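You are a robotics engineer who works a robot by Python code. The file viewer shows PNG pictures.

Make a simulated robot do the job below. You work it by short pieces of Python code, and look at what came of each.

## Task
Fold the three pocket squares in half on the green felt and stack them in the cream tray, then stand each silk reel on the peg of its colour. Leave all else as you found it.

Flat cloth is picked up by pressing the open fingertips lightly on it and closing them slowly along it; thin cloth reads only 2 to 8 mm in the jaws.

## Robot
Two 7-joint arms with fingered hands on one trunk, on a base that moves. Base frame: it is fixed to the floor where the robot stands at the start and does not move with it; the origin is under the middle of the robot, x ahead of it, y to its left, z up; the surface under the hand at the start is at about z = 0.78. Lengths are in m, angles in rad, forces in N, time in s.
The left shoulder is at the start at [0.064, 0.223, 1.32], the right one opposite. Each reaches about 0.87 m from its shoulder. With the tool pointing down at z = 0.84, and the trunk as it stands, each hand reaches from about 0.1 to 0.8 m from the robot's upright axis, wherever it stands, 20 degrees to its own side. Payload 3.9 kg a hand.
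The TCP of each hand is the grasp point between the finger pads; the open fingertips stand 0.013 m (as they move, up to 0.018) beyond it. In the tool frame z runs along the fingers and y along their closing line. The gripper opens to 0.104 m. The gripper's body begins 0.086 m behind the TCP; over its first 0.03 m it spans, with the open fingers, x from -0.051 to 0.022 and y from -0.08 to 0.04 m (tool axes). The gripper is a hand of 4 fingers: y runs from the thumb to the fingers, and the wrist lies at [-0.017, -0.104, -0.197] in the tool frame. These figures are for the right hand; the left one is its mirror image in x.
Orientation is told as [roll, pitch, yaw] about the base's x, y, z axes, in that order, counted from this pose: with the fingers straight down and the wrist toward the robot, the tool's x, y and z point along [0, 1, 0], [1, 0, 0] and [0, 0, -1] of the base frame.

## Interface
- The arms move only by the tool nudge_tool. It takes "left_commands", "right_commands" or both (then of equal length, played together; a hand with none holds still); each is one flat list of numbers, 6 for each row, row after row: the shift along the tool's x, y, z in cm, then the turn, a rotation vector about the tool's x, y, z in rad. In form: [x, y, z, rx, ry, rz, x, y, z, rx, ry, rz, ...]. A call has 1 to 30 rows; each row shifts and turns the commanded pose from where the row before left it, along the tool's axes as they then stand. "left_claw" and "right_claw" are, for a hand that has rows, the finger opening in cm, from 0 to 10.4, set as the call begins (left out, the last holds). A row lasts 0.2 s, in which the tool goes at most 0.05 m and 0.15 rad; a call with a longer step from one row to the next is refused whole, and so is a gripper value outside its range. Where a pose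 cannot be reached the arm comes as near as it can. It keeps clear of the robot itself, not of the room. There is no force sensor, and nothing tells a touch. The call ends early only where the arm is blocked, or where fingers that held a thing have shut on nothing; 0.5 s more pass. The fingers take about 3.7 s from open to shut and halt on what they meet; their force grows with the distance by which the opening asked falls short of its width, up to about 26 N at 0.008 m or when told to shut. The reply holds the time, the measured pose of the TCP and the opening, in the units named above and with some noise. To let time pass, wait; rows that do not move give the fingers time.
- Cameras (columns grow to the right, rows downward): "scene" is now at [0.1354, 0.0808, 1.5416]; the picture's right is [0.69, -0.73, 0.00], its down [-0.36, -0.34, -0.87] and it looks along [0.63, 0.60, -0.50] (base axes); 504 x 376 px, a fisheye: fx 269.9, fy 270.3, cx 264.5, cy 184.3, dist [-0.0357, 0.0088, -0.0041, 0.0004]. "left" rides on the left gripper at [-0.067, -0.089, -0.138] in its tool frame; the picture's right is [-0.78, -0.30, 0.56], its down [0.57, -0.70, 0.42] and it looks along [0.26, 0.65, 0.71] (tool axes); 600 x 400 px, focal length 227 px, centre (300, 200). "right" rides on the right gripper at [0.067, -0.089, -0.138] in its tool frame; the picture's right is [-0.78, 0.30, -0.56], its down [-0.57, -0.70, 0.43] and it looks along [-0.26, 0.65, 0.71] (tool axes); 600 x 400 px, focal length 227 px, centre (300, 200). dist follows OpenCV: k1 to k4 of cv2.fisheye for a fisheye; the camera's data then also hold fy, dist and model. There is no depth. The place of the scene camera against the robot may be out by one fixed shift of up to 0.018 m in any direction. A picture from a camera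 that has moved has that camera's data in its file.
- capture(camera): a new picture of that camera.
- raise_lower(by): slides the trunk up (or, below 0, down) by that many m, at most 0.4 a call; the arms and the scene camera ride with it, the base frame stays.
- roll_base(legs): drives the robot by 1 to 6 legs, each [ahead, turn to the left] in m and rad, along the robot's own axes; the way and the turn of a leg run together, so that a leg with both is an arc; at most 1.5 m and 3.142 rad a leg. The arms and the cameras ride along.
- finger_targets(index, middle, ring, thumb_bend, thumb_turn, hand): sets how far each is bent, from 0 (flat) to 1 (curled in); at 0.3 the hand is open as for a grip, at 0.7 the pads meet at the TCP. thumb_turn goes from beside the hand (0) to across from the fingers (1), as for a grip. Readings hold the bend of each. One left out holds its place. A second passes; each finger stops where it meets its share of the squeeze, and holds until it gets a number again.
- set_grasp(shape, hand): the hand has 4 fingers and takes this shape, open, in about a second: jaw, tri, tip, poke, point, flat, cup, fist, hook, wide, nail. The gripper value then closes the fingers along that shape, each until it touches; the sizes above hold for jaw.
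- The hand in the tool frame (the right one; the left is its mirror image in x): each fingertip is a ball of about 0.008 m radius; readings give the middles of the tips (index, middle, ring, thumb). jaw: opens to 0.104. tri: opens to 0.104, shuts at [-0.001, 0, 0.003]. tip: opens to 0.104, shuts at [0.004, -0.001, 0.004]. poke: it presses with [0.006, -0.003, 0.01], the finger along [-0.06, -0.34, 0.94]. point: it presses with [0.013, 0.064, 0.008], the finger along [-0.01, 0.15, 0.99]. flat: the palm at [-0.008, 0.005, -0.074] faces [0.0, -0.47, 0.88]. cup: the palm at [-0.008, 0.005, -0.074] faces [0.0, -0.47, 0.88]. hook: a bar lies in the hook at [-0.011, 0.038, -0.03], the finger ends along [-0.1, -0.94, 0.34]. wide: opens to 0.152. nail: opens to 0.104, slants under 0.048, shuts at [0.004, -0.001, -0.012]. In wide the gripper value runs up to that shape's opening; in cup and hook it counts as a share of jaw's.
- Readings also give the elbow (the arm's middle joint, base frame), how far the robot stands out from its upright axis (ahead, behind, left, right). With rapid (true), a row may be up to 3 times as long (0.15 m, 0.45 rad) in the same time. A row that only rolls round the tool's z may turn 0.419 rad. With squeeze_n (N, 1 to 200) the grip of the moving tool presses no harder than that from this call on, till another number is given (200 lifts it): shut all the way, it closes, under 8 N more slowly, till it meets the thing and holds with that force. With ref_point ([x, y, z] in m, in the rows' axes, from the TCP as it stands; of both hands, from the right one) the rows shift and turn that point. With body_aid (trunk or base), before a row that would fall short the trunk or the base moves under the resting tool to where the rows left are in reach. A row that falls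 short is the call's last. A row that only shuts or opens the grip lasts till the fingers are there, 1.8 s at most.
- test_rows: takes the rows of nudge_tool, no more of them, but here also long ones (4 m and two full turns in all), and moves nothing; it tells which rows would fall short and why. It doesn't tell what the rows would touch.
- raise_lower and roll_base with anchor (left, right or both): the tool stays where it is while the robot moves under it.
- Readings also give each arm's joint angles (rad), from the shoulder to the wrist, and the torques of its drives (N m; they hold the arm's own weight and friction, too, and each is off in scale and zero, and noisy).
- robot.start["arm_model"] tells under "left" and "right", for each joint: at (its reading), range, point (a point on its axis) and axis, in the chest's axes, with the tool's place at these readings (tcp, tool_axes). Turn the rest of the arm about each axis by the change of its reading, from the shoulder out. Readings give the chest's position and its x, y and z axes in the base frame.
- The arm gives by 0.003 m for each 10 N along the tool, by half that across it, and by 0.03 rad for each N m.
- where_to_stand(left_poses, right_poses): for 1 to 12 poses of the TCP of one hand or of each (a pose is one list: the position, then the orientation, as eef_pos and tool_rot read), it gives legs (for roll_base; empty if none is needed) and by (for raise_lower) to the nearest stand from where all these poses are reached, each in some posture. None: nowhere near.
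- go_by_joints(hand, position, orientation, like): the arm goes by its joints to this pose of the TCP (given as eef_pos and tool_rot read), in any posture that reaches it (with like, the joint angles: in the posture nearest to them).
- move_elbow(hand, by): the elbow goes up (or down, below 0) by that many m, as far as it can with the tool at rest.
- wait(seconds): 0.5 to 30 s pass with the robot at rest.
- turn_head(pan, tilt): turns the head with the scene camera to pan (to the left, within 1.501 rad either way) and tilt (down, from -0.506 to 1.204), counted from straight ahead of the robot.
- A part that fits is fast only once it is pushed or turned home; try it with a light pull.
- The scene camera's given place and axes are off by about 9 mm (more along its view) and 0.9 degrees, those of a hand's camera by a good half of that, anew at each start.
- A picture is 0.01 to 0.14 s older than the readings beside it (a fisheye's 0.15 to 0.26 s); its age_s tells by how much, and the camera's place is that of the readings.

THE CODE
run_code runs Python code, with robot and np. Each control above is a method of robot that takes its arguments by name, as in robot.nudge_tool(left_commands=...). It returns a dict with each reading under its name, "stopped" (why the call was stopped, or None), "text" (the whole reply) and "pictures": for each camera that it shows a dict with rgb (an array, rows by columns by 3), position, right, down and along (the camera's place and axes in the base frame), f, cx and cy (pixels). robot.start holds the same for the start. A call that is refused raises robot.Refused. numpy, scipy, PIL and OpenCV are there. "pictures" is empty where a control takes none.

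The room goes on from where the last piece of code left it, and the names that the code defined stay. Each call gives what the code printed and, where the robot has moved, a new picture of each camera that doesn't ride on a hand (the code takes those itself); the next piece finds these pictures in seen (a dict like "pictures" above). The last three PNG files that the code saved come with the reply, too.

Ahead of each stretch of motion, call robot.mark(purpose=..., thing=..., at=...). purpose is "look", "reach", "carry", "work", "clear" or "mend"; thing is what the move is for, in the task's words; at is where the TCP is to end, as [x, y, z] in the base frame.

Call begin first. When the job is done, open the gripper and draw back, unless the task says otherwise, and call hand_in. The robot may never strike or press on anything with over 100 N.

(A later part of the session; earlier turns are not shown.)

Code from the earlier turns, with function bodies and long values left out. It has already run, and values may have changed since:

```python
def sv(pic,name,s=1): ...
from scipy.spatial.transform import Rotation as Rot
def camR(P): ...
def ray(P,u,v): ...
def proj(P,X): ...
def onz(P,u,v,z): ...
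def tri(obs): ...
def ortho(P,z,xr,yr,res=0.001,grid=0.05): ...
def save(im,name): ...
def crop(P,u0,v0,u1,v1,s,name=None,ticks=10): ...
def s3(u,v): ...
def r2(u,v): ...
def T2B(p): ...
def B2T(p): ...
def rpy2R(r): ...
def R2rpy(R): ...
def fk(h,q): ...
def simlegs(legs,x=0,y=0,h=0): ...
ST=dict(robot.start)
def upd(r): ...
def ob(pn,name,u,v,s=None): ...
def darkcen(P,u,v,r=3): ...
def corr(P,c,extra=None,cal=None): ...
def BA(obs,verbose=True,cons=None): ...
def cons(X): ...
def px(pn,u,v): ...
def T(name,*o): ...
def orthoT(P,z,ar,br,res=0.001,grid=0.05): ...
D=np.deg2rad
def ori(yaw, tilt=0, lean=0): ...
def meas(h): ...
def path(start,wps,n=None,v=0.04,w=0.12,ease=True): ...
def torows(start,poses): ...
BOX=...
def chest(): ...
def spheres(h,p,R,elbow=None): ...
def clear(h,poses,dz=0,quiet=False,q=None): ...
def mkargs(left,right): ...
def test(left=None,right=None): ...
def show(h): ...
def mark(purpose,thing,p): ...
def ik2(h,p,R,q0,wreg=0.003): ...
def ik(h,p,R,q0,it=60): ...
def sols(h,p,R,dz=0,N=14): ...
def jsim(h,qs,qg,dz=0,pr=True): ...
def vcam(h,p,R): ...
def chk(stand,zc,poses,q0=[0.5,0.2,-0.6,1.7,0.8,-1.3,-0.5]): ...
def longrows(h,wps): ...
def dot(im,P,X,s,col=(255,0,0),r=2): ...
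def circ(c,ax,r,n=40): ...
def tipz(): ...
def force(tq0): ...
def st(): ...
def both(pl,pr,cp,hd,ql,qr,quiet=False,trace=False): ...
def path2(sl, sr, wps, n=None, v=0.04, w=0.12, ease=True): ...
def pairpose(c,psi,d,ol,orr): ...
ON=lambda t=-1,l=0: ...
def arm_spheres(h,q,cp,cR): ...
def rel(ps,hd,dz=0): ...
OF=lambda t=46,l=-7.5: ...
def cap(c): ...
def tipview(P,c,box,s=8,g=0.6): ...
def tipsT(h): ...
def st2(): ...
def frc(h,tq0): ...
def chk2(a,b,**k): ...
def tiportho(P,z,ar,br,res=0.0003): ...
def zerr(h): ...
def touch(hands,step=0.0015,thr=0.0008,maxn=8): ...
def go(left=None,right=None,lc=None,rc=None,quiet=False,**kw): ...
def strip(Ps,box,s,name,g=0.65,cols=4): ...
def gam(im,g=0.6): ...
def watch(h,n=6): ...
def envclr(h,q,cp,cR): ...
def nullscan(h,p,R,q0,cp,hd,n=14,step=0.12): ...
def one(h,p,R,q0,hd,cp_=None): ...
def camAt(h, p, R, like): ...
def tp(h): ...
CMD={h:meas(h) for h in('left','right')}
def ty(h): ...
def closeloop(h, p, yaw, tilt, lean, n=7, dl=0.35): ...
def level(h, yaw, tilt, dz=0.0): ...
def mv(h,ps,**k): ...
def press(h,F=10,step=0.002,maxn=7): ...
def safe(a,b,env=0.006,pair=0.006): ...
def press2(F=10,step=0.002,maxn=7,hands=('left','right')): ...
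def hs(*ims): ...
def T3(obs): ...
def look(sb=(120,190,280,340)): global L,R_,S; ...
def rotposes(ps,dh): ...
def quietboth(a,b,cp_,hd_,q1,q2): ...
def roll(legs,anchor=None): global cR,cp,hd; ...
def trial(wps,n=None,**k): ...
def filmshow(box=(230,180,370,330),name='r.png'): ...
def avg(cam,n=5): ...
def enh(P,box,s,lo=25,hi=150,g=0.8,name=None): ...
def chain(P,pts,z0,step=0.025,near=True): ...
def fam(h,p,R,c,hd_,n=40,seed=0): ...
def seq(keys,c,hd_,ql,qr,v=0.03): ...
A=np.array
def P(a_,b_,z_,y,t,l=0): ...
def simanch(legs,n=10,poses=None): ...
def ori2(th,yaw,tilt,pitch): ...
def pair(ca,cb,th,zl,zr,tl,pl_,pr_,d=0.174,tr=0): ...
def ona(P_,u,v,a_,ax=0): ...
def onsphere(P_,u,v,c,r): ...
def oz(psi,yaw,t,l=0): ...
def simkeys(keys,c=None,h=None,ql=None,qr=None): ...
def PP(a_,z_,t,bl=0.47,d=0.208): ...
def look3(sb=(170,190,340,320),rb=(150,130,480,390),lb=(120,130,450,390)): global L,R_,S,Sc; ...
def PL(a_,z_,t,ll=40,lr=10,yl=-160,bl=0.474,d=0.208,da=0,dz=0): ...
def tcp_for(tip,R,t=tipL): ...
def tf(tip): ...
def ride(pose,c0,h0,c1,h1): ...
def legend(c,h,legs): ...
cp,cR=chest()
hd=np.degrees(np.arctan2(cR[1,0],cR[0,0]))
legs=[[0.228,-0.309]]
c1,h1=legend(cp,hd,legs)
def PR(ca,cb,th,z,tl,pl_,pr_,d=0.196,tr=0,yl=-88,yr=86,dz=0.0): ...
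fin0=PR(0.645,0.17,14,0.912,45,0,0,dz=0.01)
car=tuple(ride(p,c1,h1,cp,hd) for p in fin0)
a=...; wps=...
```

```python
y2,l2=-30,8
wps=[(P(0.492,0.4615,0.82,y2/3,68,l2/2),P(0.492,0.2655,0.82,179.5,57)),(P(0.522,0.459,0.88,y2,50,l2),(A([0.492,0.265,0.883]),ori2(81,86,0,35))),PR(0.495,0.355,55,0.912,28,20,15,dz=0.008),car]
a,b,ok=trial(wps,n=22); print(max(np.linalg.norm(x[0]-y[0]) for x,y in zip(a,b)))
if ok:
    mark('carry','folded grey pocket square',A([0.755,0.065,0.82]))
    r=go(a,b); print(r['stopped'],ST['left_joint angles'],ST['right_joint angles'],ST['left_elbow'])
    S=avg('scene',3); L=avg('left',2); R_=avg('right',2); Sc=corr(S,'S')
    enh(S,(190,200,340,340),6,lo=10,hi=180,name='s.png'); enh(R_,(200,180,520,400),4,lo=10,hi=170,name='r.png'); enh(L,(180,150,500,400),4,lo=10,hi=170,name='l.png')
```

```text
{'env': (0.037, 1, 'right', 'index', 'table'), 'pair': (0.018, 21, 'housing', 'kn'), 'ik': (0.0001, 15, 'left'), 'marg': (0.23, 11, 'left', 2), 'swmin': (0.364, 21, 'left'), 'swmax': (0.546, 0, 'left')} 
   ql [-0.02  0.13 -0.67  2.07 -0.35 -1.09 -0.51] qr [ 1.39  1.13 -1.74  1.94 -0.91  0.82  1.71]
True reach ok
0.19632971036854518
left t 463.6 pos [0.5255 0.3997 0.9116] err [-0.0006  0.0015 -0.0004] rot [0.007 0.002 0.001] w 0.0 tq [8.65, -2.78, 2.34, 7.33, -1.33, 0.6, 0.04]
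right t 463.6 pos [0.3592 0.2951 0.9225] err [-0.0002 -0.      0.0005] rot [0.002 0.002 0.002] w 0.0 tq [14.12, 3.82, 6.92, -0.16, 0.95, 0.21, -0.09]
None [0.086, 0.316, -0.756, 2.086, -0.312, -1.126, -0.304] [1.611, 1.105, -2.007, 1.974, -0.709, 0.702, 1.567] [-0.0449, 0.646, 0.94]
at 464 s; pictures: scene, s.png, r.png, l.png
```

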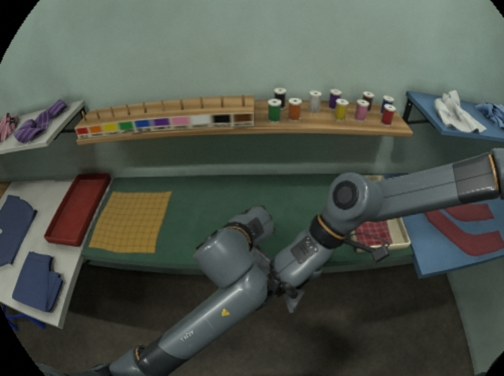

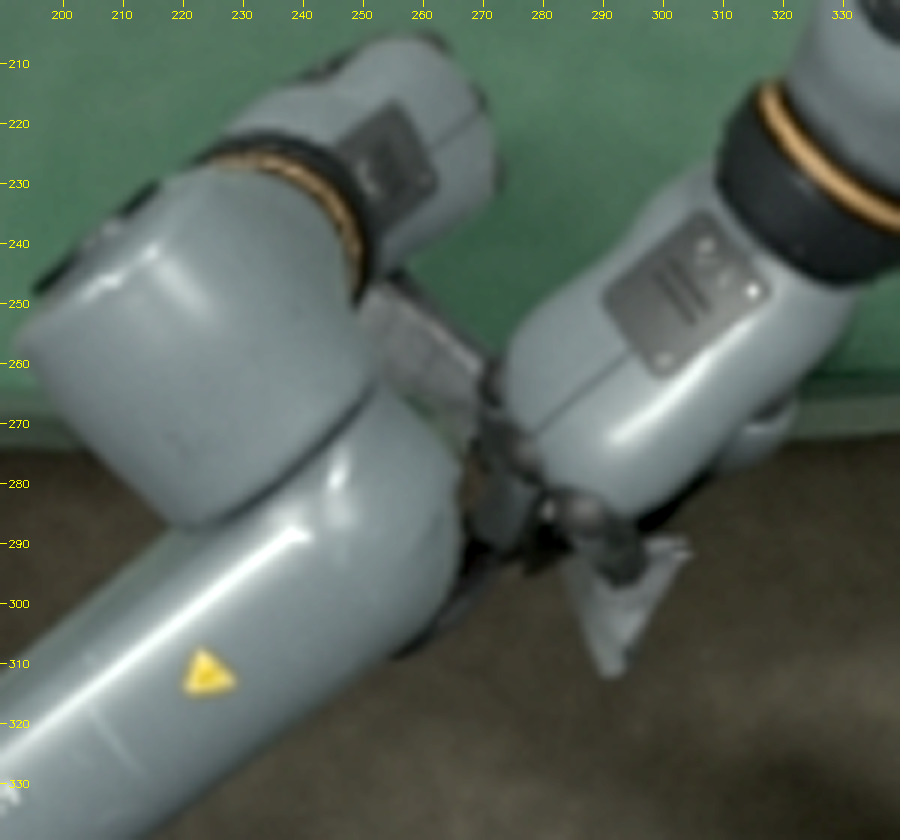

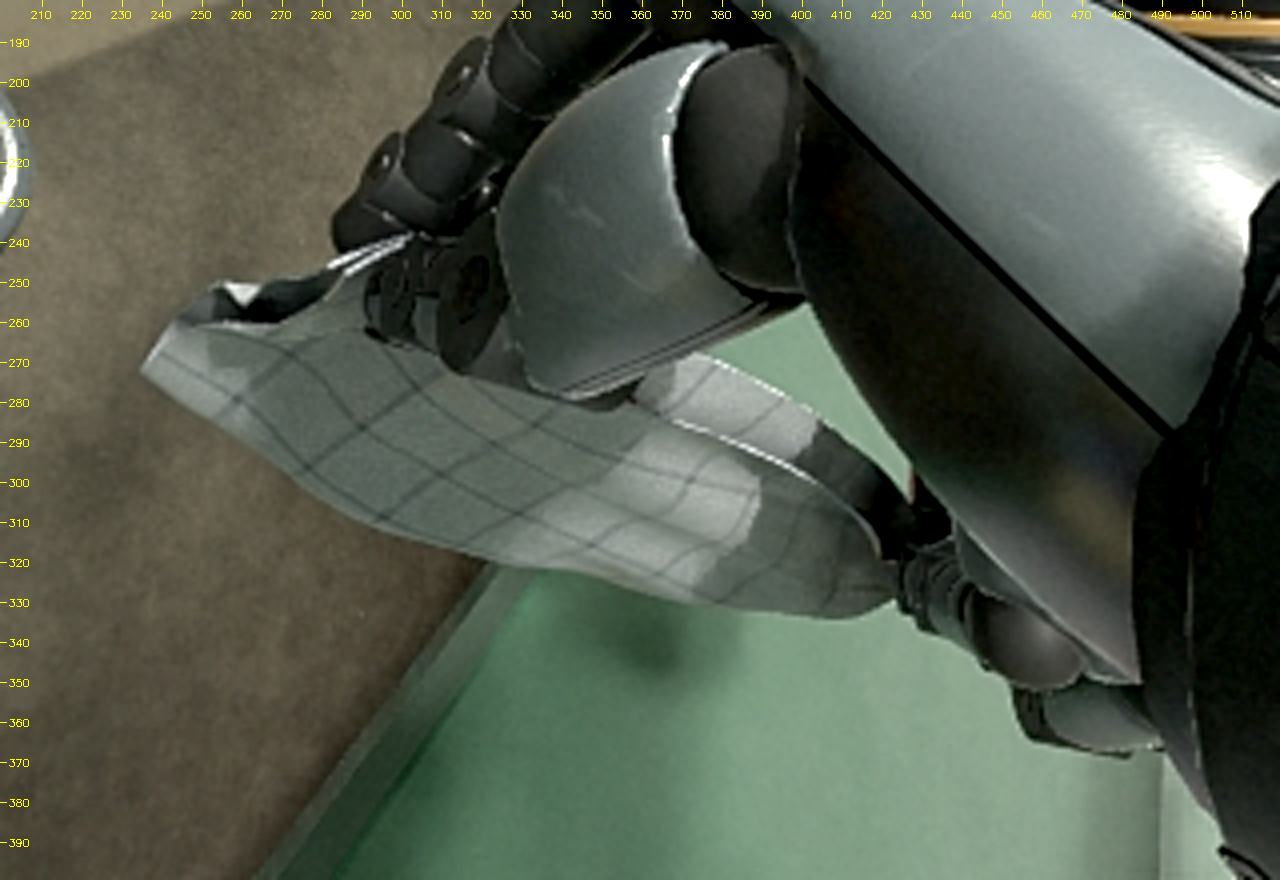

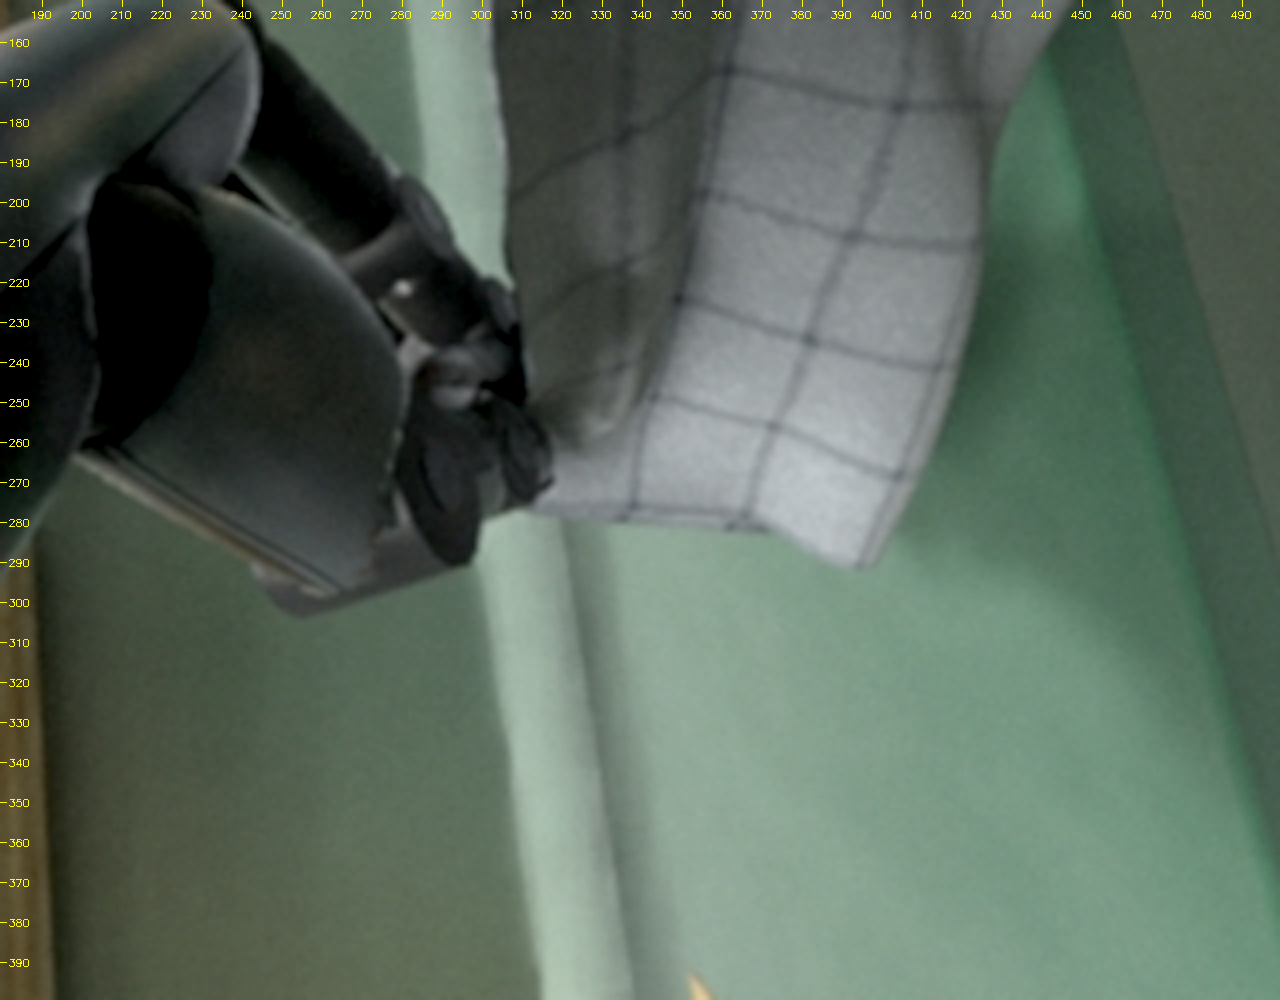

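```python
cp,cR=chest(); hd=np.degrees(np.arctan2(cR[1,0],cR[0,0]))
good=True
for f in (0.5,1,1.06):
    c_,h_=legend(cp,hd,[[legs[0][0]*f,legs[0][1]*f]]); W,_=quietboth([ride(CMD['left'],cp,hd,c_,h_)],[ride(CMD['right'],cp,hd,c_,h_)],c_,h_,ST['left_joint angles'],ST['right_joint angles']); print(f,W['env']); good&=W['env'][0]>0.012
if good:
    roll(legs)
    S=avg('scene',3); L=avg('left',2); R_=avg('right',2); Sc=corr(S,'S')
    sv(R_,'r.png',2); sv(L,'l.png',2)
```

```text
0.5 (0.084, 0, 'left', 'kn', 'shelf')
1 (0.027, 0, 'left', 'palm2', 'shelf')
1.06 (0.022, 0, 'left', 'palm3', 'shelf')
chest [0.2173 0.3052 1.2185] hd -19.6 {'left': array([0.7381, 0.189 , 0.911 ]), 'right': array([0.547 , 0.1417, 0.9213])}
at 466 s; pictures: scene, r.png, l.png
```

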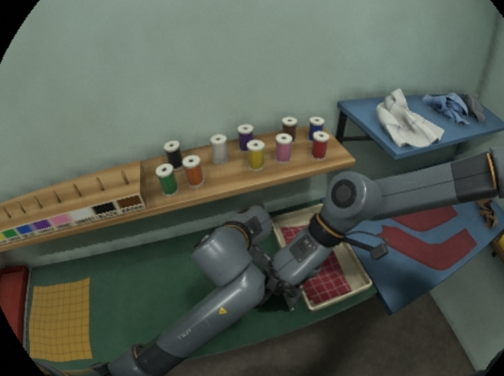

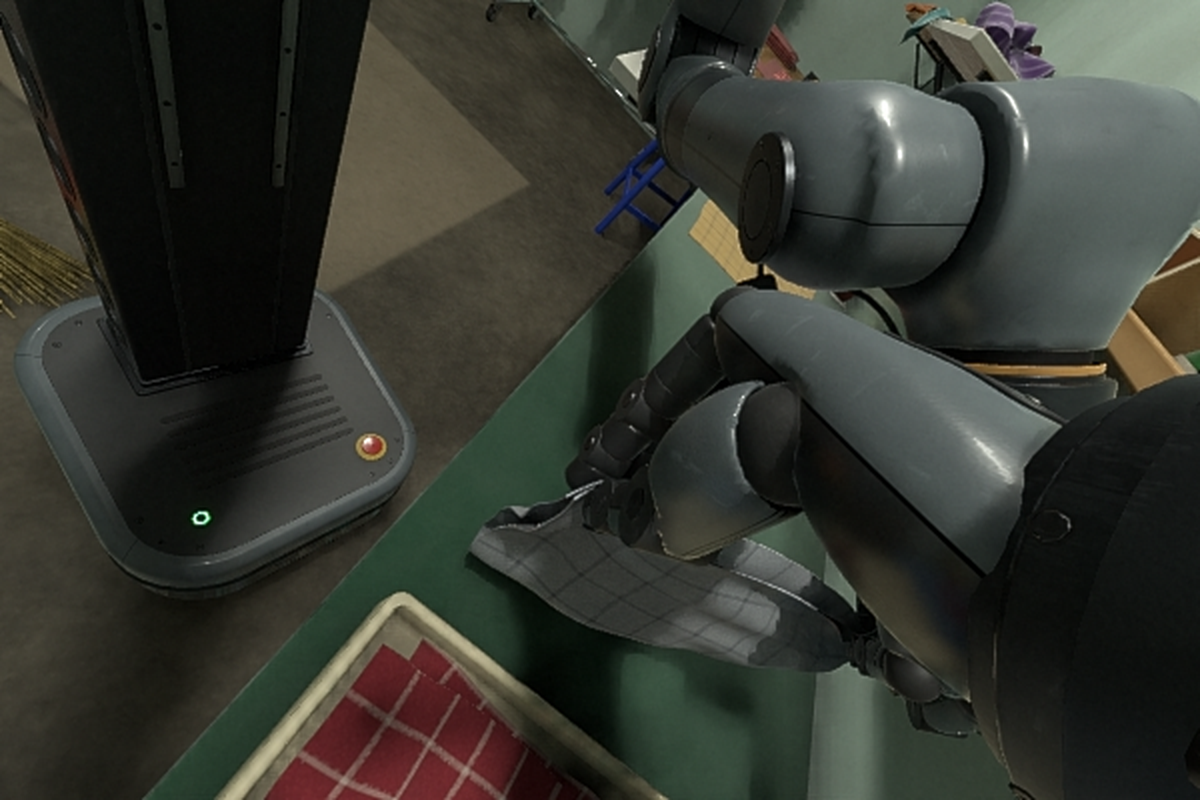

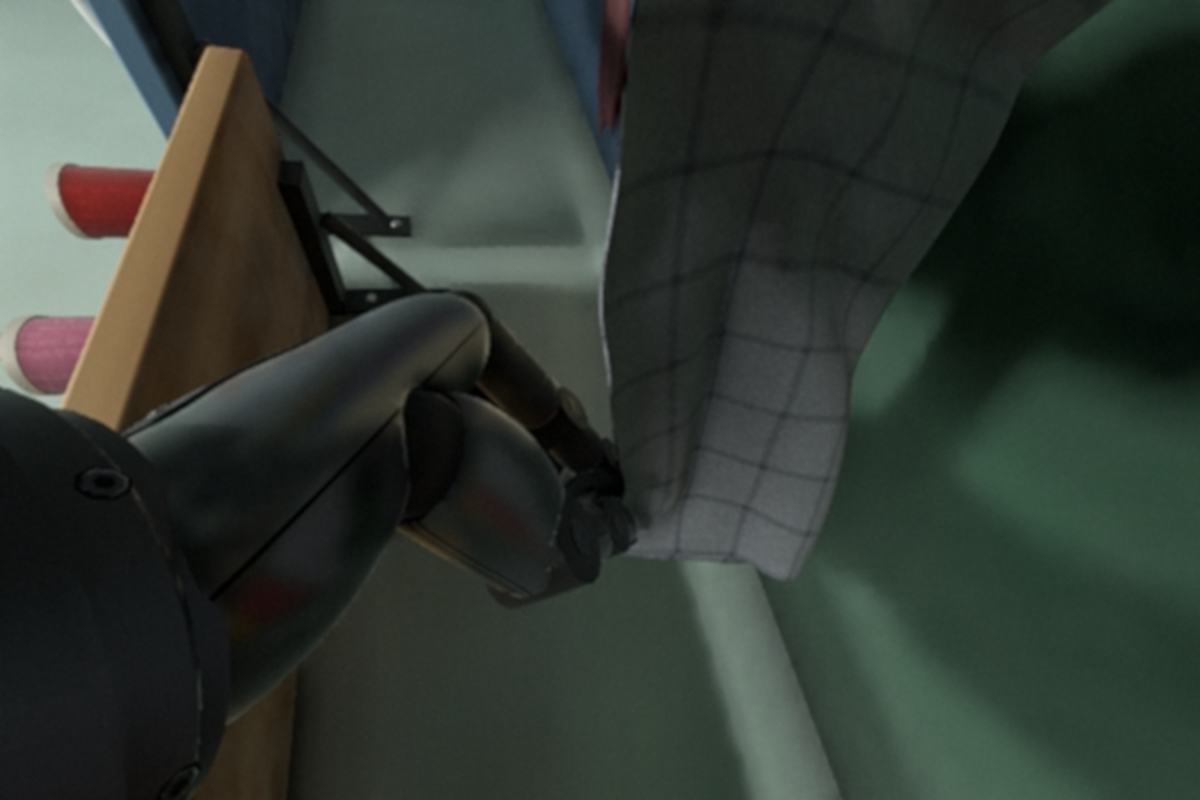

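```python
print('tray NL outer',ona(R_,200,295,0.801,2).round(3),'left rim',ona(R_,332,399,0.801,2).round(3),'near rim',ona(R_,108,399,0.801,2).round(3))
print('red corners',ona(R_,194,322,0.786,2).round(3),ona(R_,211,320,0.784,2).round(3))
print('scene tray',[ona(Sc,*uv,0.801,2).round(3) for uv in ((273,214),(372,291),(318,315))])
X,r=tri([(Sc,291,312),(R_,234,277)]); print('fold near',B2T(X).round(3),r)
X,r=tri([(L,399,290),(R_,375,334)]); print('fold far?',B2T(X).round(3),r)
print(onsphere(L,399,290,meas('left')[0],0.11))
enh(R_,(220,230,460,360),5,lo=5,hi=130,name='r.png')
print(BOX.keys())
```

```text
tray NL outer [0.523 0.099 0.801] left rim [0.713 0.098 0.801] near rim [0.519 0.01  0.801]
red corners [0.537 0.08  0.786] [0.55  0.091 0.784]
scene tray [array([0.845, 0.073, 0.801]), array([ 0.515, -0.074,  0.801]), array([0.515, 0.081, 0.801])]
fold near [0.544 0.136 0.797] [0.0034, 0.0034]
fold far? [0.808 0.228 0.772] [0.0166, 0.0166]
[array([0.639, 0.238, 0.913]), array([0.773, 0.234, 0.817])]
dict_keys(['shelf', 'rack', 'wall', 'wshelf', 'bshelf', 'wbrk', 'bbrk', 'wtable', 'btable', 'bcloth', 'wcloth', 'brk1', 'brk2', 'brk1b', 'table'])
at 466 s; pictures: r.png
```

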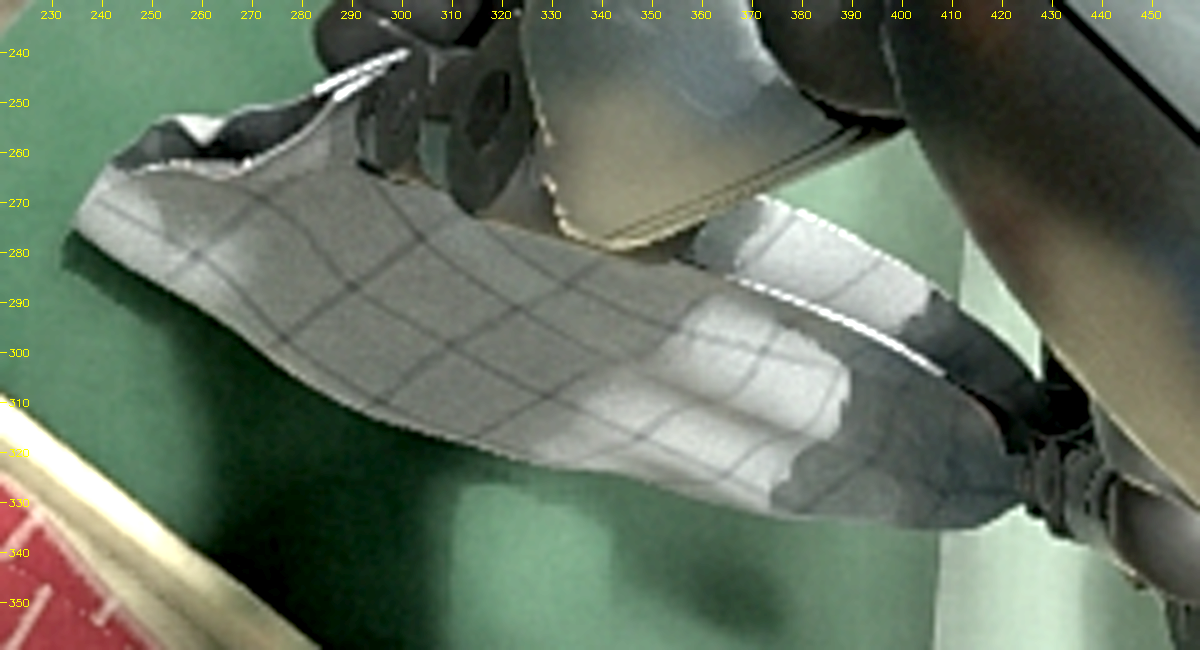

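```python
def PT(ca,cb,th,z,tl,rho,dz=0.01,d=0.196,db=0,tr=0,rr=None):
    l,r=PR(ca,cb,th,z,tl,0,0,d=d,dz=dz,tr=tr); Rx=Rot.from_euler('x',-D(rho)).as_matrix(); Rx2=Rot.from_euler('x',-D(rho if rr is None else rr)).as_matrix()
    return ((l[0],Rx@l[1]),(r[0]+A([0,db,0]),Rx2@r[1]))
cp,cR=chest(); hd=np.degrees(np.arctan2(cR[1,0],cR[0,0]))
for rho in (12,24):
    print('--',rho)
    keys=[(CMD['left'],CMD['right']),PT(0.655,0.11,6,0.918,48,rho*0.3,dz=0.016),PT(0.66,0.03,0,0.916,48,rho*0.7,dz=0.016),PT(0.66,-0.028,0,0.905,47,rho,dz=0.012),PT(0.66,-0.022,0,0.88,42,rho),PT(0.66,0.01,0,0.85,35,rho,dz=0.005),PT(0.66,0.047,0,0.822,28,rho,dz=0,db=0.008)]
    simkeys(keys)
```

```text
-- 12
[0.7525 0.1202 0.918 ] [0.5575 0.0998 0.934 ] (0.022, 5, 'left', 'palm3', 'shelf') 0.016 0.0 (0.42, 0, 'left', 4) 0.361 0.4 
     [ 0.21  0.26 -0.79  1.94 -0.27 -0.98 -0.32] [ 1.52  1.23 -1.87  1.97 -0.87  0.78  1.74]
[0.758 0.03  0.916] [0.562 0.03  0.932] (0.022, 2, 'left', 'palm3', 'shelf') 0.016 0.0 (0.53, 6, 'left', 2) 0.368 0.458 
     [ 0.35  0.13 -0.82  1.69 -0.25 -0.82 -0.29] [ 1.47  1.37 -1.82  1.94 -0.96  0.85  1.77]
[ 0.758 -0.028  0.905] [ 0.562 -0.028  0.917] (0.018, 2, 'left', 'kn', 'brk1') 0.018 0.0 (0.39, 2, 'left', 2) 0.373 0.502 
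     [ 0.43 -0.01 -0.82  1.46 -0.34 -0.7  -0.18] [ 1.42  1.42 -1.82  1.86 -0.99  0.9   1.67]
[ 0.758 -0.022  0.88 ] [ 0.562 -0.022  0.89 ] (0.018, 0, 'left', 'kn', 'brk1') 0.025 0.0 (0.4, 0, 'left', 2) 0.392 0.508 
     [ 0.44  0.03 -0.83  1.45 -0.21 -0.69 -0.18] [ 1.37  1.37 -1.82  1.83 -1.01  0.85  1.66]
[0.758 0.01  0.85 ] [0.562 0.01  0.855] (0.028, 0, 'left', 'kn', 'brk1') 0.028 0.0 (0.44, 0, 'left', 2) 0.397 0.508 
     [ 0.41  0.14 -0.83  1.52  0.   -0.69 -0.23] [ 1.32  1.27 -1.83  1.82 -1.08  0.76  1.75]
[0.758 0.047 0.822] [0.562 0.055 0.822] (0.034, 0, 'left', 'wrist', 'shelf') 0.026 0.0 (0.54, 0, 'left', 2) 0.399 0.502 
     [ 0.39  0.27 -0.83  1.59  0.23 -0.68 -0.29] [ 1.29  1.13 -1.84  1.8  -1.17  0.68  1.88]
-- 24
[0.7525 0.1202 0.918 ] [0.5575 0.0998 0.934 ] (0.023, 5, 'left', 'palm2', 'shelf') 0.018 0.0 (0.42, 0, 'left', 4) 0.361 0.398 
     [ 0.18  0.27 -0.77  1.95 -0.28 -0.91 -0.29] [ 1.57  1.2  -1.89  1.97 -0.94  0.78  1.83]
[0.758 0.03  0.916] [0.562 0.03  0.932] (0.023, 0, 'left', 'palm2', 'shelf') 0.018 0.0 (0.52, 6, 'left', 2) 0.363 0.455 
     [ 0.27  0.12 -0.78  1.69 -0.31 -0.64 -0.22] [ 1.55  1.31 -1.84  1.96 -1.14  0.87  1.98]
[ 0.758 -0.028  0.905] [ 0.562 -0.028  0.917] (0.016, 2, 'right', 'housing', 'bshelf') 0.023 0.0 (0.34, 2, 'left', 2) 0.363 0.5 
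     [ 0.3  -0.06 -0.73  1.44 -0.48 -0.44 -0.08] [ 1.53  1.35 -1.85  1.91 -1.25  0.93  1.95]
[ 0.758 -0.022  0.88 ] [ 0.562 -0.022  0.89 ] (0.016, 0, 'right', 'housing', 'bshelf') 0.03 0.0 (0.35, 0, 'left', 2) 0.374 0.506 
     [ 0.33  0.02 -0.78  1.43 -0.34 -0.43 -0.05] [ 1.47  1.3  -1.84  1.88 -1.3   0.89  1.98]
[0.758 0.01  0.85 ] [0.562 0.01  0.855] (0.016, 0, 'right', 'housing', 'bshelf') 0.031 0.0 (0.43, 0, 'left', 2) 0.38 0.506 
     [ 0.35  0.2  -0.84  1.51 -0.1  -0.41 -0.05] [ 1.41  1.19 -1.83  1.86 -1.38  0.83  2.09]
[0.758 0.047 0.822] [0.562 0.055 0.822] (0.035, 0, 'right', 'housing', 'bshelf') 0.026 0.0 (0.6, 0, 'left', 2) 0.384 0.501 
     [ 0.38  0.38 -0.91  1.57  0.14 -0.36 -0.04] [ 1.37  1.03 -1.83  1.82 -1.49  0.78  2.25]
at 466 s; pictures: none, as the robot has not moved
```

```python
wps=[PT(0.652,0.125,8,0.919,48,3,dz=0.018,rr=2),PT(0.657,0.04,0,0.917,48,13,dz=0.018,rr=9),PT(0.657,-0.025,0,0.906,47,20,dz=0.016,rr=14)]
a,b,ok=trial(wps,n=12)
if ok:
    r=go(a,b); print(r['stopped'])
    S=avg('scene',3); L=avg('left',2); R_=avg('right',2); Sc=corr(S,'S')
    enh(R_,(150,180,480,400),4,lo=5,hi=170,name='r.png'); enh(L,(250,0,600,400),3,lo=5,hi=150,name='l.png')
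```

```text
{'env': (0.021, 11, 'left', 'kn', 'brk1'), 'pair': (0.017, 3, 'housing', 'kn'), 'ik': (0.0, 11, 'right'), 'marg': (0.38, 11, 'left', 2), 'swmin': (0.365, 0, 'left'), 'swmax': (0.496, 11, 'left')} 
   ql [ 0.34 -0.02 -0.78  1.47 -0.43 -0.54 -0.1 ] qr [ 1.46  1.42 -1.83  1.89 -1.03  0.91  1.73]
True reach ok
left t 469.8 pos [ 0.755  -0.0244  0.9078] err [-0.      0.0006  0.0018] rot [-0.    -0.001 -0.001] w 0.0 tq [13.09, -3.77, 3.63, 7.45, -1.03, 0.41, 0.06]
right t 469.8 pos [ 0.5582 -0.0246  0.922 ] err [-0.0008  0.0004  0.    ] rot [ 0.     0.001 -0.   ] w 0.0 tq [13.84, 2.04, 6.9, -1.74, 1.05, 0.22, -0.06]
None
at 470 s; pictures: scene, r.png, l.png
```

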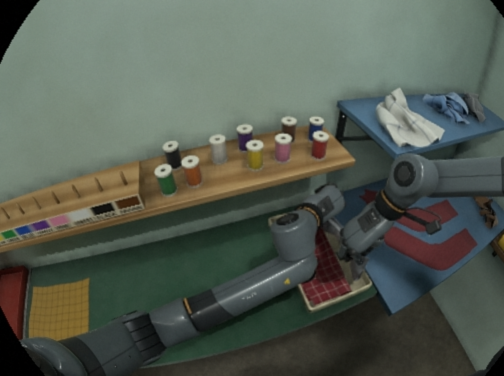

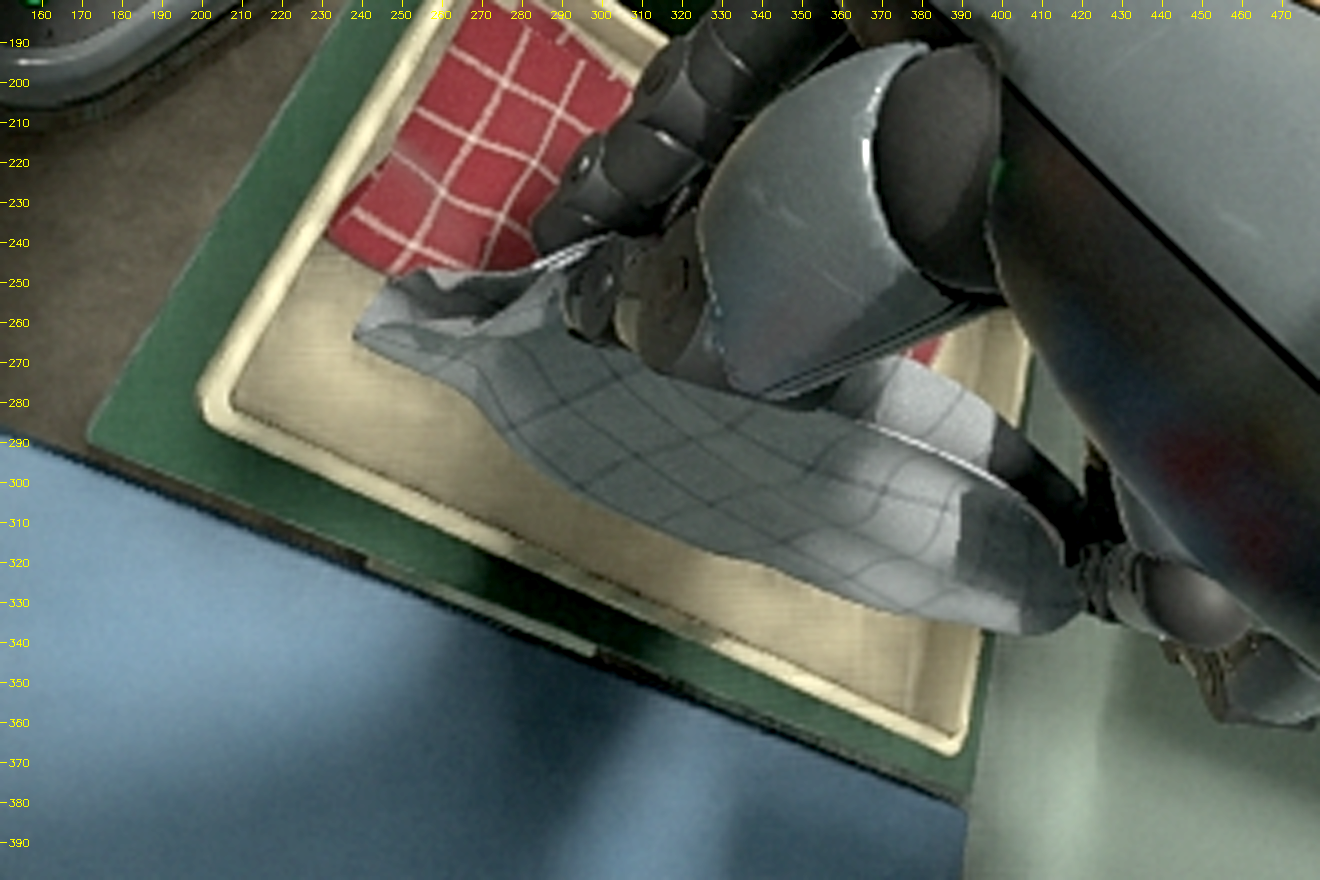

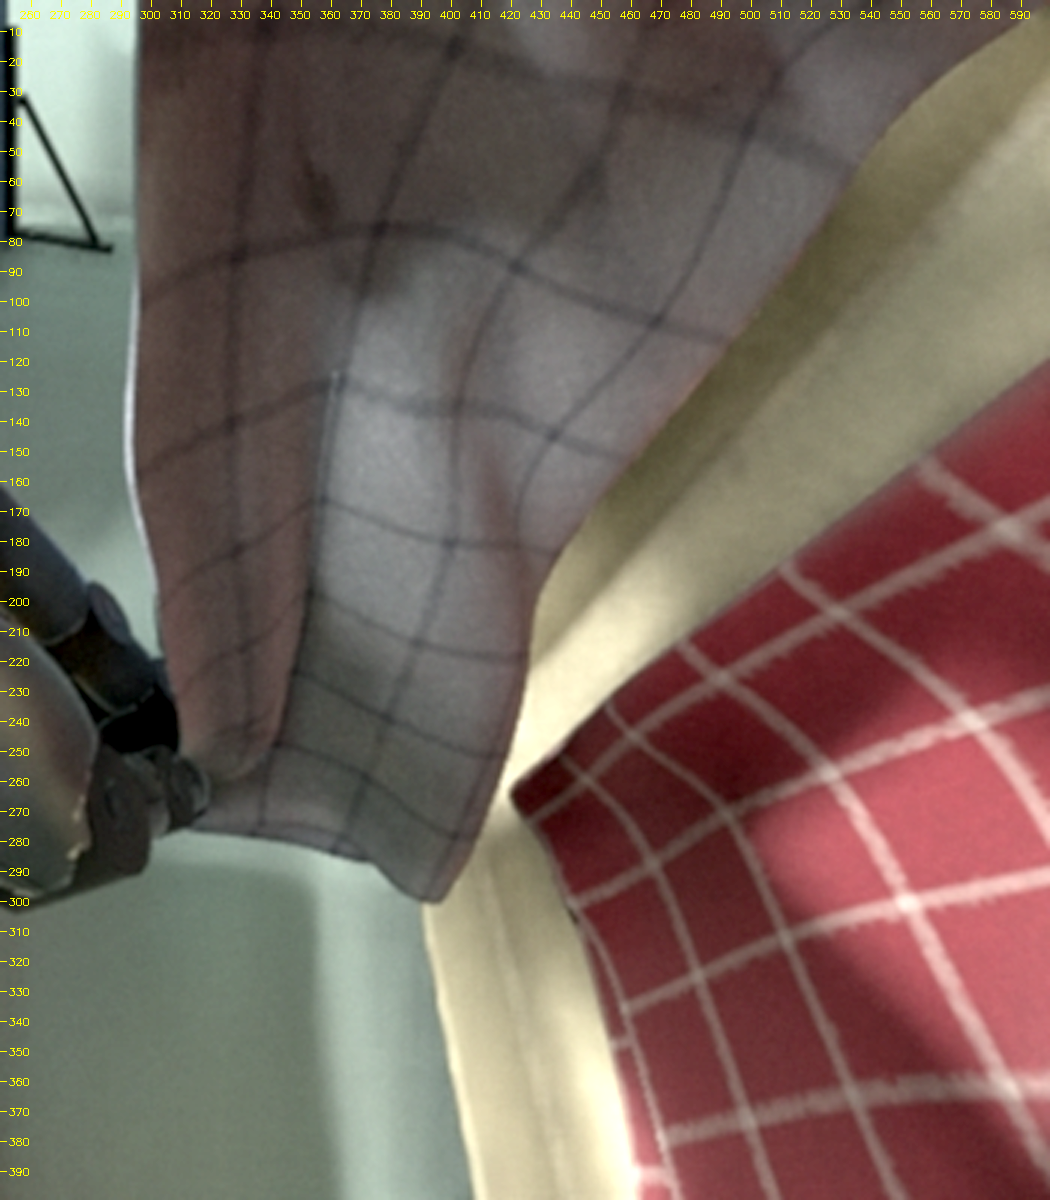

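```python
print('R: red fold near',ona(R_,232,238,0.787,2).round(3),ona(R_,247,248,0.787,2).round(3),' tray inner NR',ona(R_,208,279,0.801,2).round(3),' outer',ona(R_,199,281,0.801,2).round(3),'FR outer',ona(R_,389,368,0.801,2).round(3),'table corner',ona(R_,171,290,0.778,2).round(3))
print('R: grey fold near',[ona(R_,238,263,z,2).round(3) for z in (0.80,0.81)],'mid',[ona(R_,320,316,z,2).round(3) for z in (0.80,0.81,0.82)])
print('L: red fold',[ona(L,*uv,0.787,2).round(3) for uv in ((420,263),(477,212),(555,150))],'red far edge',ona(L,458,345,0.787,2).round(3))
print('L: grey fold far',onsphere(L,394,301,meas('left')[0],0.11)[1],'mid',[ona(L,460,153,z,2).round(3) for z in (0.80,0.81)])
print('L: right wall base',ona(L,515,128,0.782,2).round(3))
```

```text
R: red fold near [ 0.529 -0.02   0.787] [ 0.552 -0.022  0.787]  tray inner NR [ 0.526 -0.073  0.801]  outer [ 0.519 -0.078  0.801] FR outer [ 0.819 -0.082  0.801] table corner [ 0.5   -0.098  0.778]
R: grey fold near [array([ 0.548, -0.045,  0.8  ]), array([ 0.545, -0.046,  0.81 ])] mid [array([ 0.679, -0.059,  0.8  ]), array([ 0.672, -0.059,  0.81 ]), array([ 0.665, -0.06 ,  0.82 ])]
L: red fold [array([ 0.791, -0.047,  0.787]), array([ 0.712, -0.045,  0.787]), array([ 0.657, -0.04 ,  0.787])] red far edge [0.778 0.024 0.787]
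L: grey fold far [ 0.808 -0.014  0.812] mid [array([ 0.689, -0.08 ,  0.8  ]), array([ 0.682, -0.068,  0.81 ])]
L: right wall base [ 0.663 -0.076  0.782]
at 470 s; pictures: none, as the robot has not moved
```

```python
ca=0.652
wps=[PT(ca+0.002,-0.022,0,0.885,43,21,dz=0.012,rr=15),PT(ca,0.002,0,0.855,36,23,dz=0.005,rr=17,db=0.003),PT(ca,0.028,0,0.833,30,25,dz=0.001,rr=18,db=0.007),PT(ca,0.047,0,0.821,26,26,dz=-0.001,rr=18,db=0.011)]
a,b,ok=trial(wps,n=12)
if ok:
    r=go(a,b); print(r['stopped'])
    S=avg('scene',3); L=avg('left',2); R_=avg('right',2); Sc=corr(S,'S')
    enh(R_,(130,180,480,400),4,lo=5,hi=170,name='r.png'); enh(L,(200,0,600,400),3,lo=5,hi=150,name='l.png')
```

```text
{'env': (0.022, 0, 'left', 'kn', 'brk1'), 'pair': (0.034, 7, 'cam', 'kn'), 'ik': (0.0001, 1, 'right'), 'marg': (0.49, 0, 'right', 3), 'swmin': (0.386, 0, 'right'), 'swmax': (0.5, 3, 'left')} 
   ql [ 0.46  0.48 -1.03  1.54 -0.03 -0.26  0.3 ] qr [ 1.32  1.09 -1.83  1.83 -1.37  0.72  2.1 ]
True reach ok
left t 473.2 pos [0.7499 0.0476 0.8221] err [-0.0001  0.0006  0.0011] rot [-0.002  0.004  0.001] w 0.0 tq [12.16, -1.05, 5.18, 6.01, -1.02, 0.83, 0.13]
right t 473.2 pos [0.5534 0.0583 0.821 ] err [-0.0006  0.0003  0.001 ] rot [-0.003 -0.001  0.   ] w 0.0 tq [15.07, 3.8, 6.19, -0.67, 0.8, -0.16, -0.07]
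None
at 473 s; pictures: scene, r.png, l.png
```

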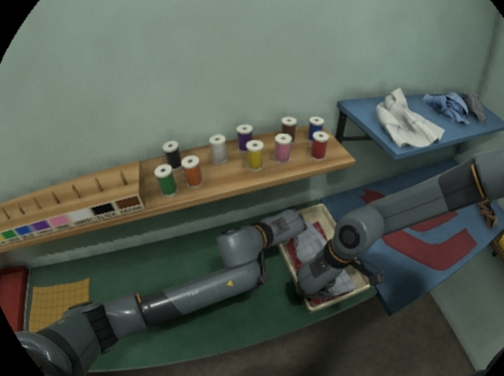

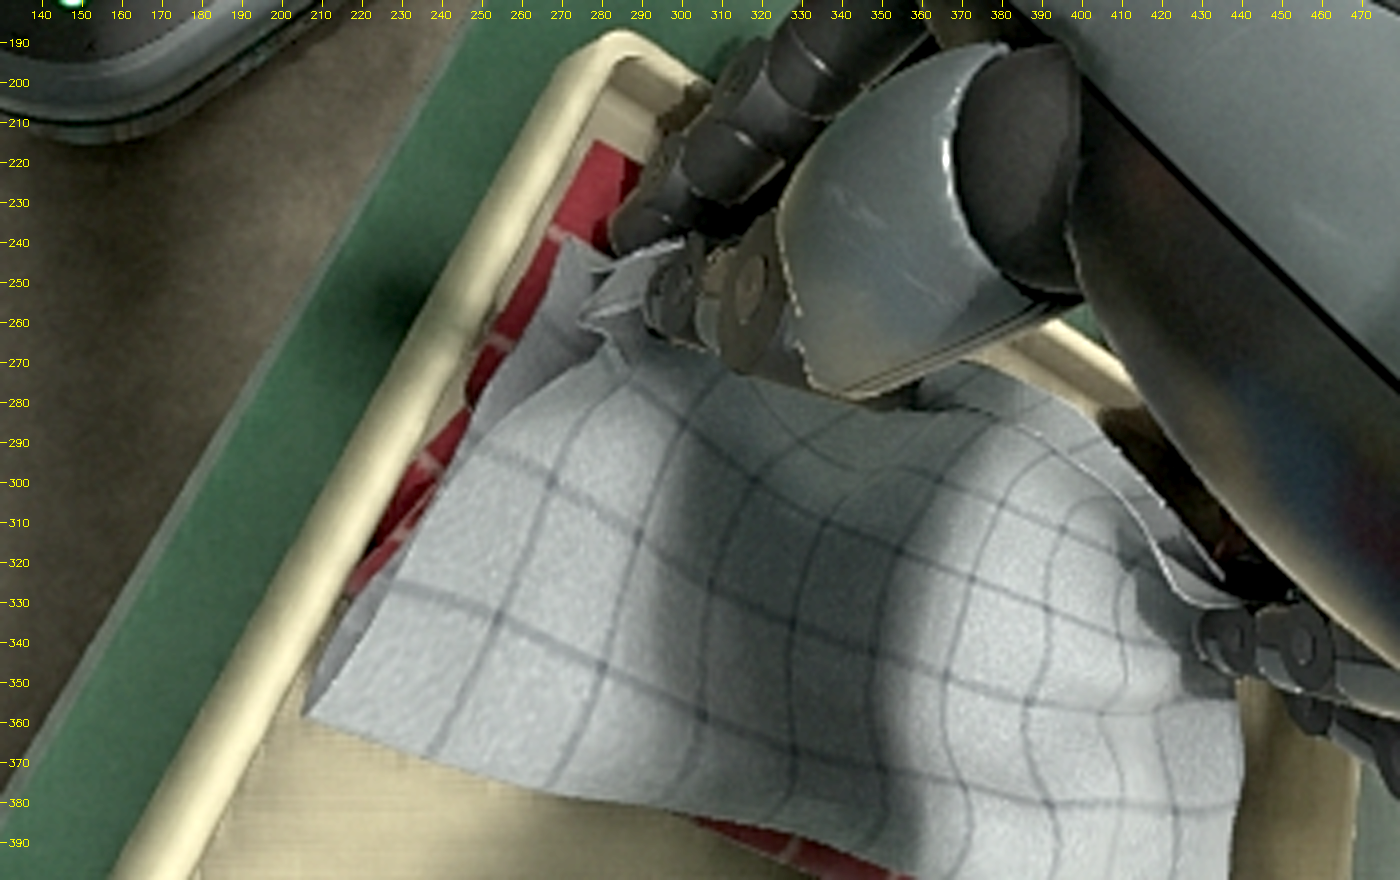

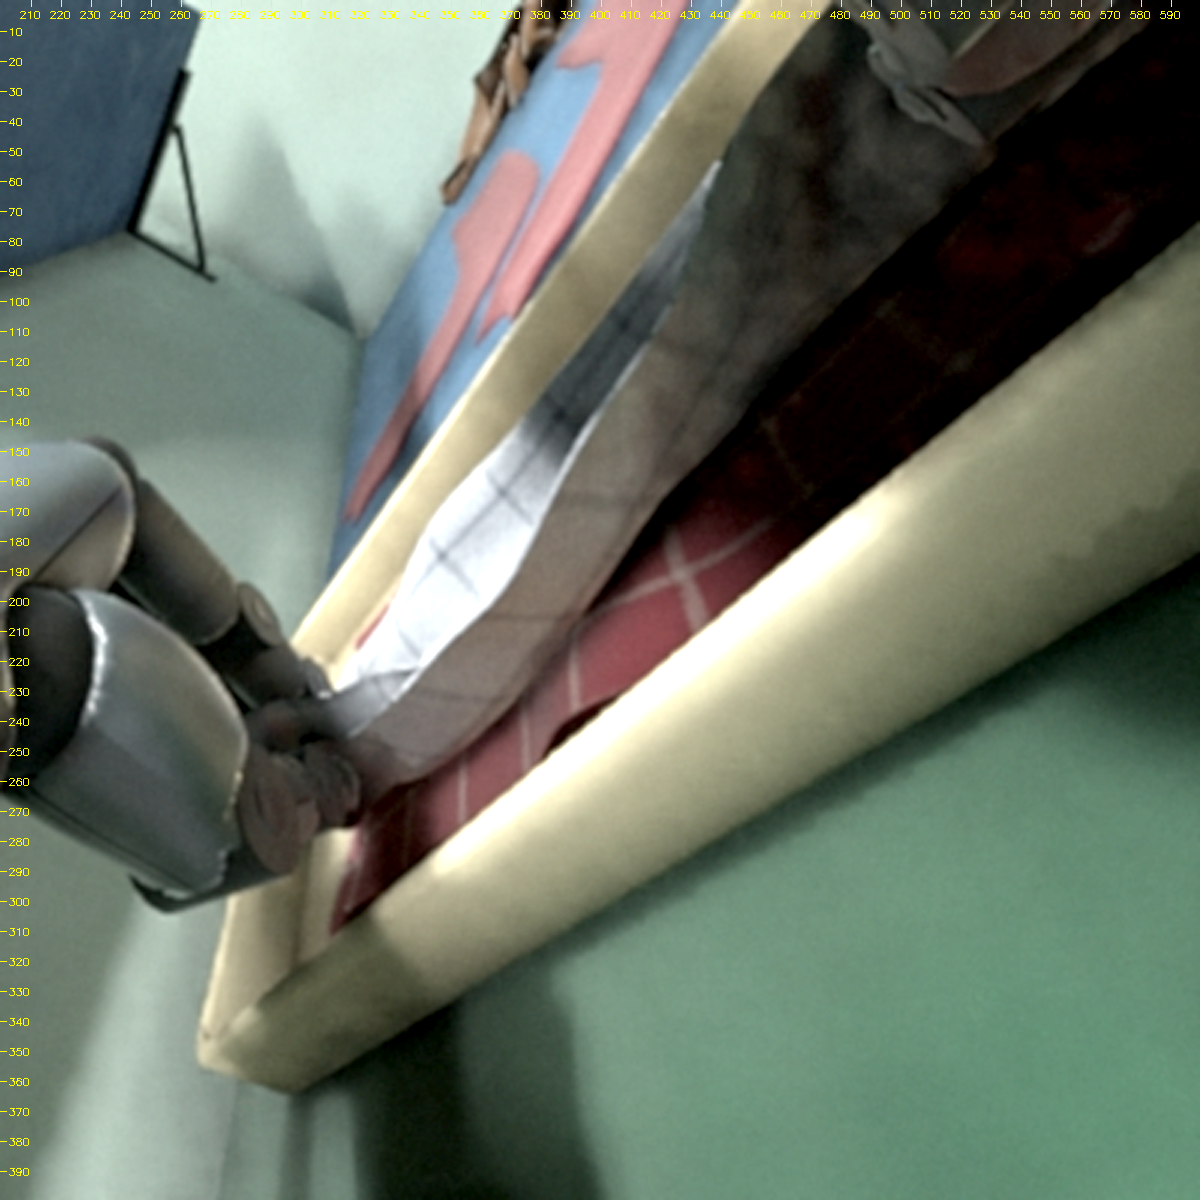

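```python
print('fold',[ona(R_,*uv,0.793,2).round(3) for uv in ((206,358),(266,378),(327,386),(360,399))])
print('line2 near',ona(R_,287,276,0.80,2).round(3),'line3',ona(R_,268,300,0.795,2).round(3),'far side',ona(R_,438,380,0.795,2).round(3),ona(R_,438,357,0.797,2).round(3))
print('tray left inner rim',ona(R_,286,194,0.801,2).round(3),ona(R_,390,275,0.801,2).round(3),'red corner',ona(R_,279,215,0.787,2).round(3))
print(tipsT('right'),tipsT('left'))
print('L rim',ona(L,410,228,0.801,2).round(3),ona(L,275,345,0.801,2).round(3))
enh(S,(270,195,380,320),8,lo=10,hi=190,name='s.png')
```

```text
fold [array([ 0.533, -0.038,  0.793]), array([ 0.583, -0.038,  0.793]), array([ 0.64 , -0.03 ,  0.793]), array([ 0.68 , -0.031,  0.793])]
line2 near [0.562 0.035 0.8  ] line3 [0.557 0.012 0.795] far side [0.781 0.01  0.795] [0.772 0.031 0.797]
tray left inner rim [0.529 0.095 0.801] [0.669 0.082 0.801] red corner [0.536 0.08  0.787]
[[0.5469 0.0608 0.8151]
 [0.5655 0.0721 0.8137]
 [0.5835 0.0587 0.8198]
 [0.5573 0.0523 0.8207]] [[0.7452 0.0456 0.8173]
 [0.7609 0.0505 0.8233]
 [0.776  0.0543 0.8333]
 [0.7506 0.0577 0.815 ]]
L rim [0.671 0.085 0.801] [0.82  0.09  0.801]
at 473 s; pictures: s.png
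```

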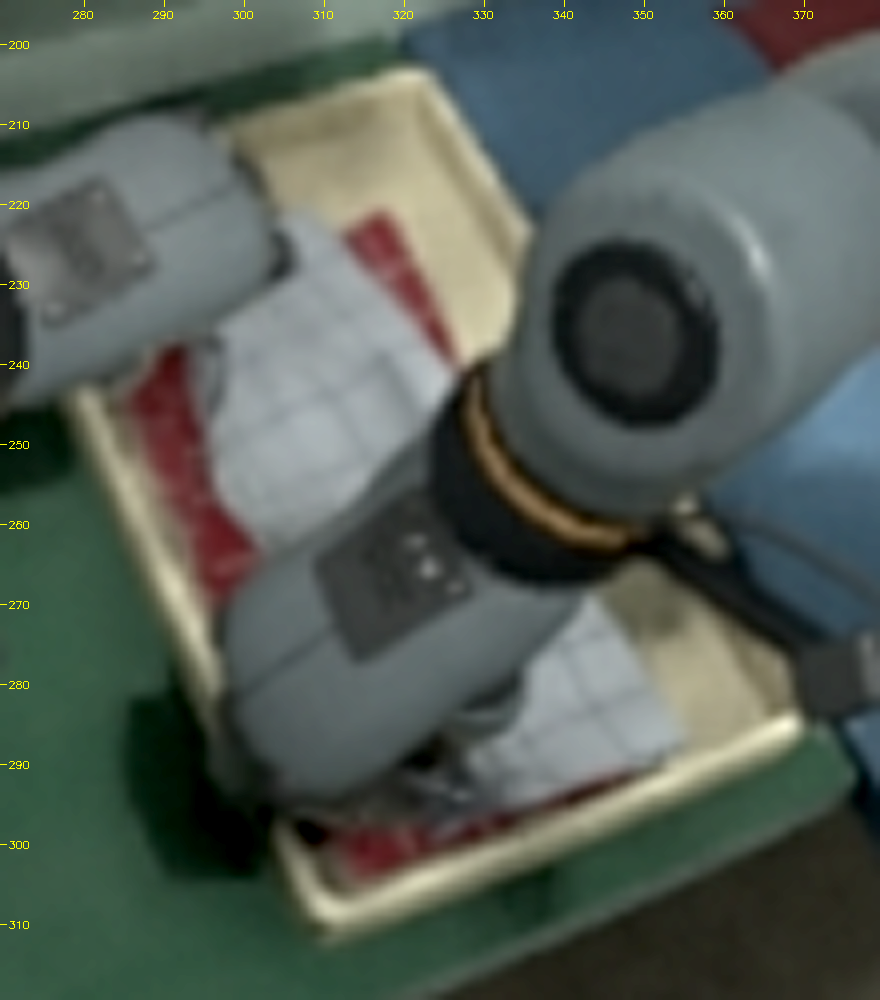

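```python
a,b,ok=trial([PT(ca,0.050,0,0.820,26,28,dz=-0.001,rr=20,db=0.013)],n=2)
if ok:
    mark('clear','grey pocket square',A([0.75,0.10,0.85]))
    a=a+[a[-1]]*3; b=b+[b[-1]]*3
    r=go(a,b,lc=2.0,rc=2.0,quiet=True); print(ST['left_grip_width'],ST['right_grip_width'])
    a,b,ok=trial([PT(ca,0.07,0,0.828,26,28,dz=0.0,rr=20,db=0.011),PT(ca,0.10,0,0.848,30,24,dz=0.003,rr=16,db=0.008),PT(ca-0.01,0.14,0,0.865,34,18,dz=0.01,rr=10,db=0.005)],n=8)
    if ok:
        r=go(a,b,quiet=True); print(r['stopped'])
        S=avg('scene',5); L=avg('left',2); R_=avg('right',2); Sc=corr(S,'S'); enh(S,(270,195,380,320),8,lo=10,hi=190,name='s.png')
        enh(R_,(100,250,480,400),3,lo=5,hi=170,name='r.png'); enh(L,(250,0,600,300),3,lo=5,hi=150,name='l.png')
```

```text
{'env': (0.054, 1, 'right', 'index', 'table'), 'pair': (0.033, 1, 'cam', 'kn'), 'ik': (0.0002, 1, 'right'), 'marg': (0.39, 0, 'right', 3), 'swmin': (0.392, 1, 'right'), 'swmax': (0.498, 1, 'left')} 
   ql [ 0.43  0.47 -1.01  1.53 -0.07 -0.21  0.32] qr [ 1.56  0.99 -2.11  1.84 -1.23  0.57  2.11]
True reach ok
0.022 0.0216
{'env': (0.043, 6, 'left', 'wrist', 'shelf'), 'pair': (0.034, 0, 'cam', 'kn'), 'ik': (0.0002, 0, 'right'), 'marg': (0.4, 0, 'right', 3), 'swmin': (0.359, 7, 'right'), 'swmax': (0.495, 0, 'left')} 
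   ql [ 0.37  0.78 -1.02  1.93 -0.12 -0.48  0.32] qr [ 1.47  1.03 -1.87  1.96 -1.24  0.63  2.21]
True reach ok
None
at 477 s; pictures: scene, s.png, r.png, l.png
```

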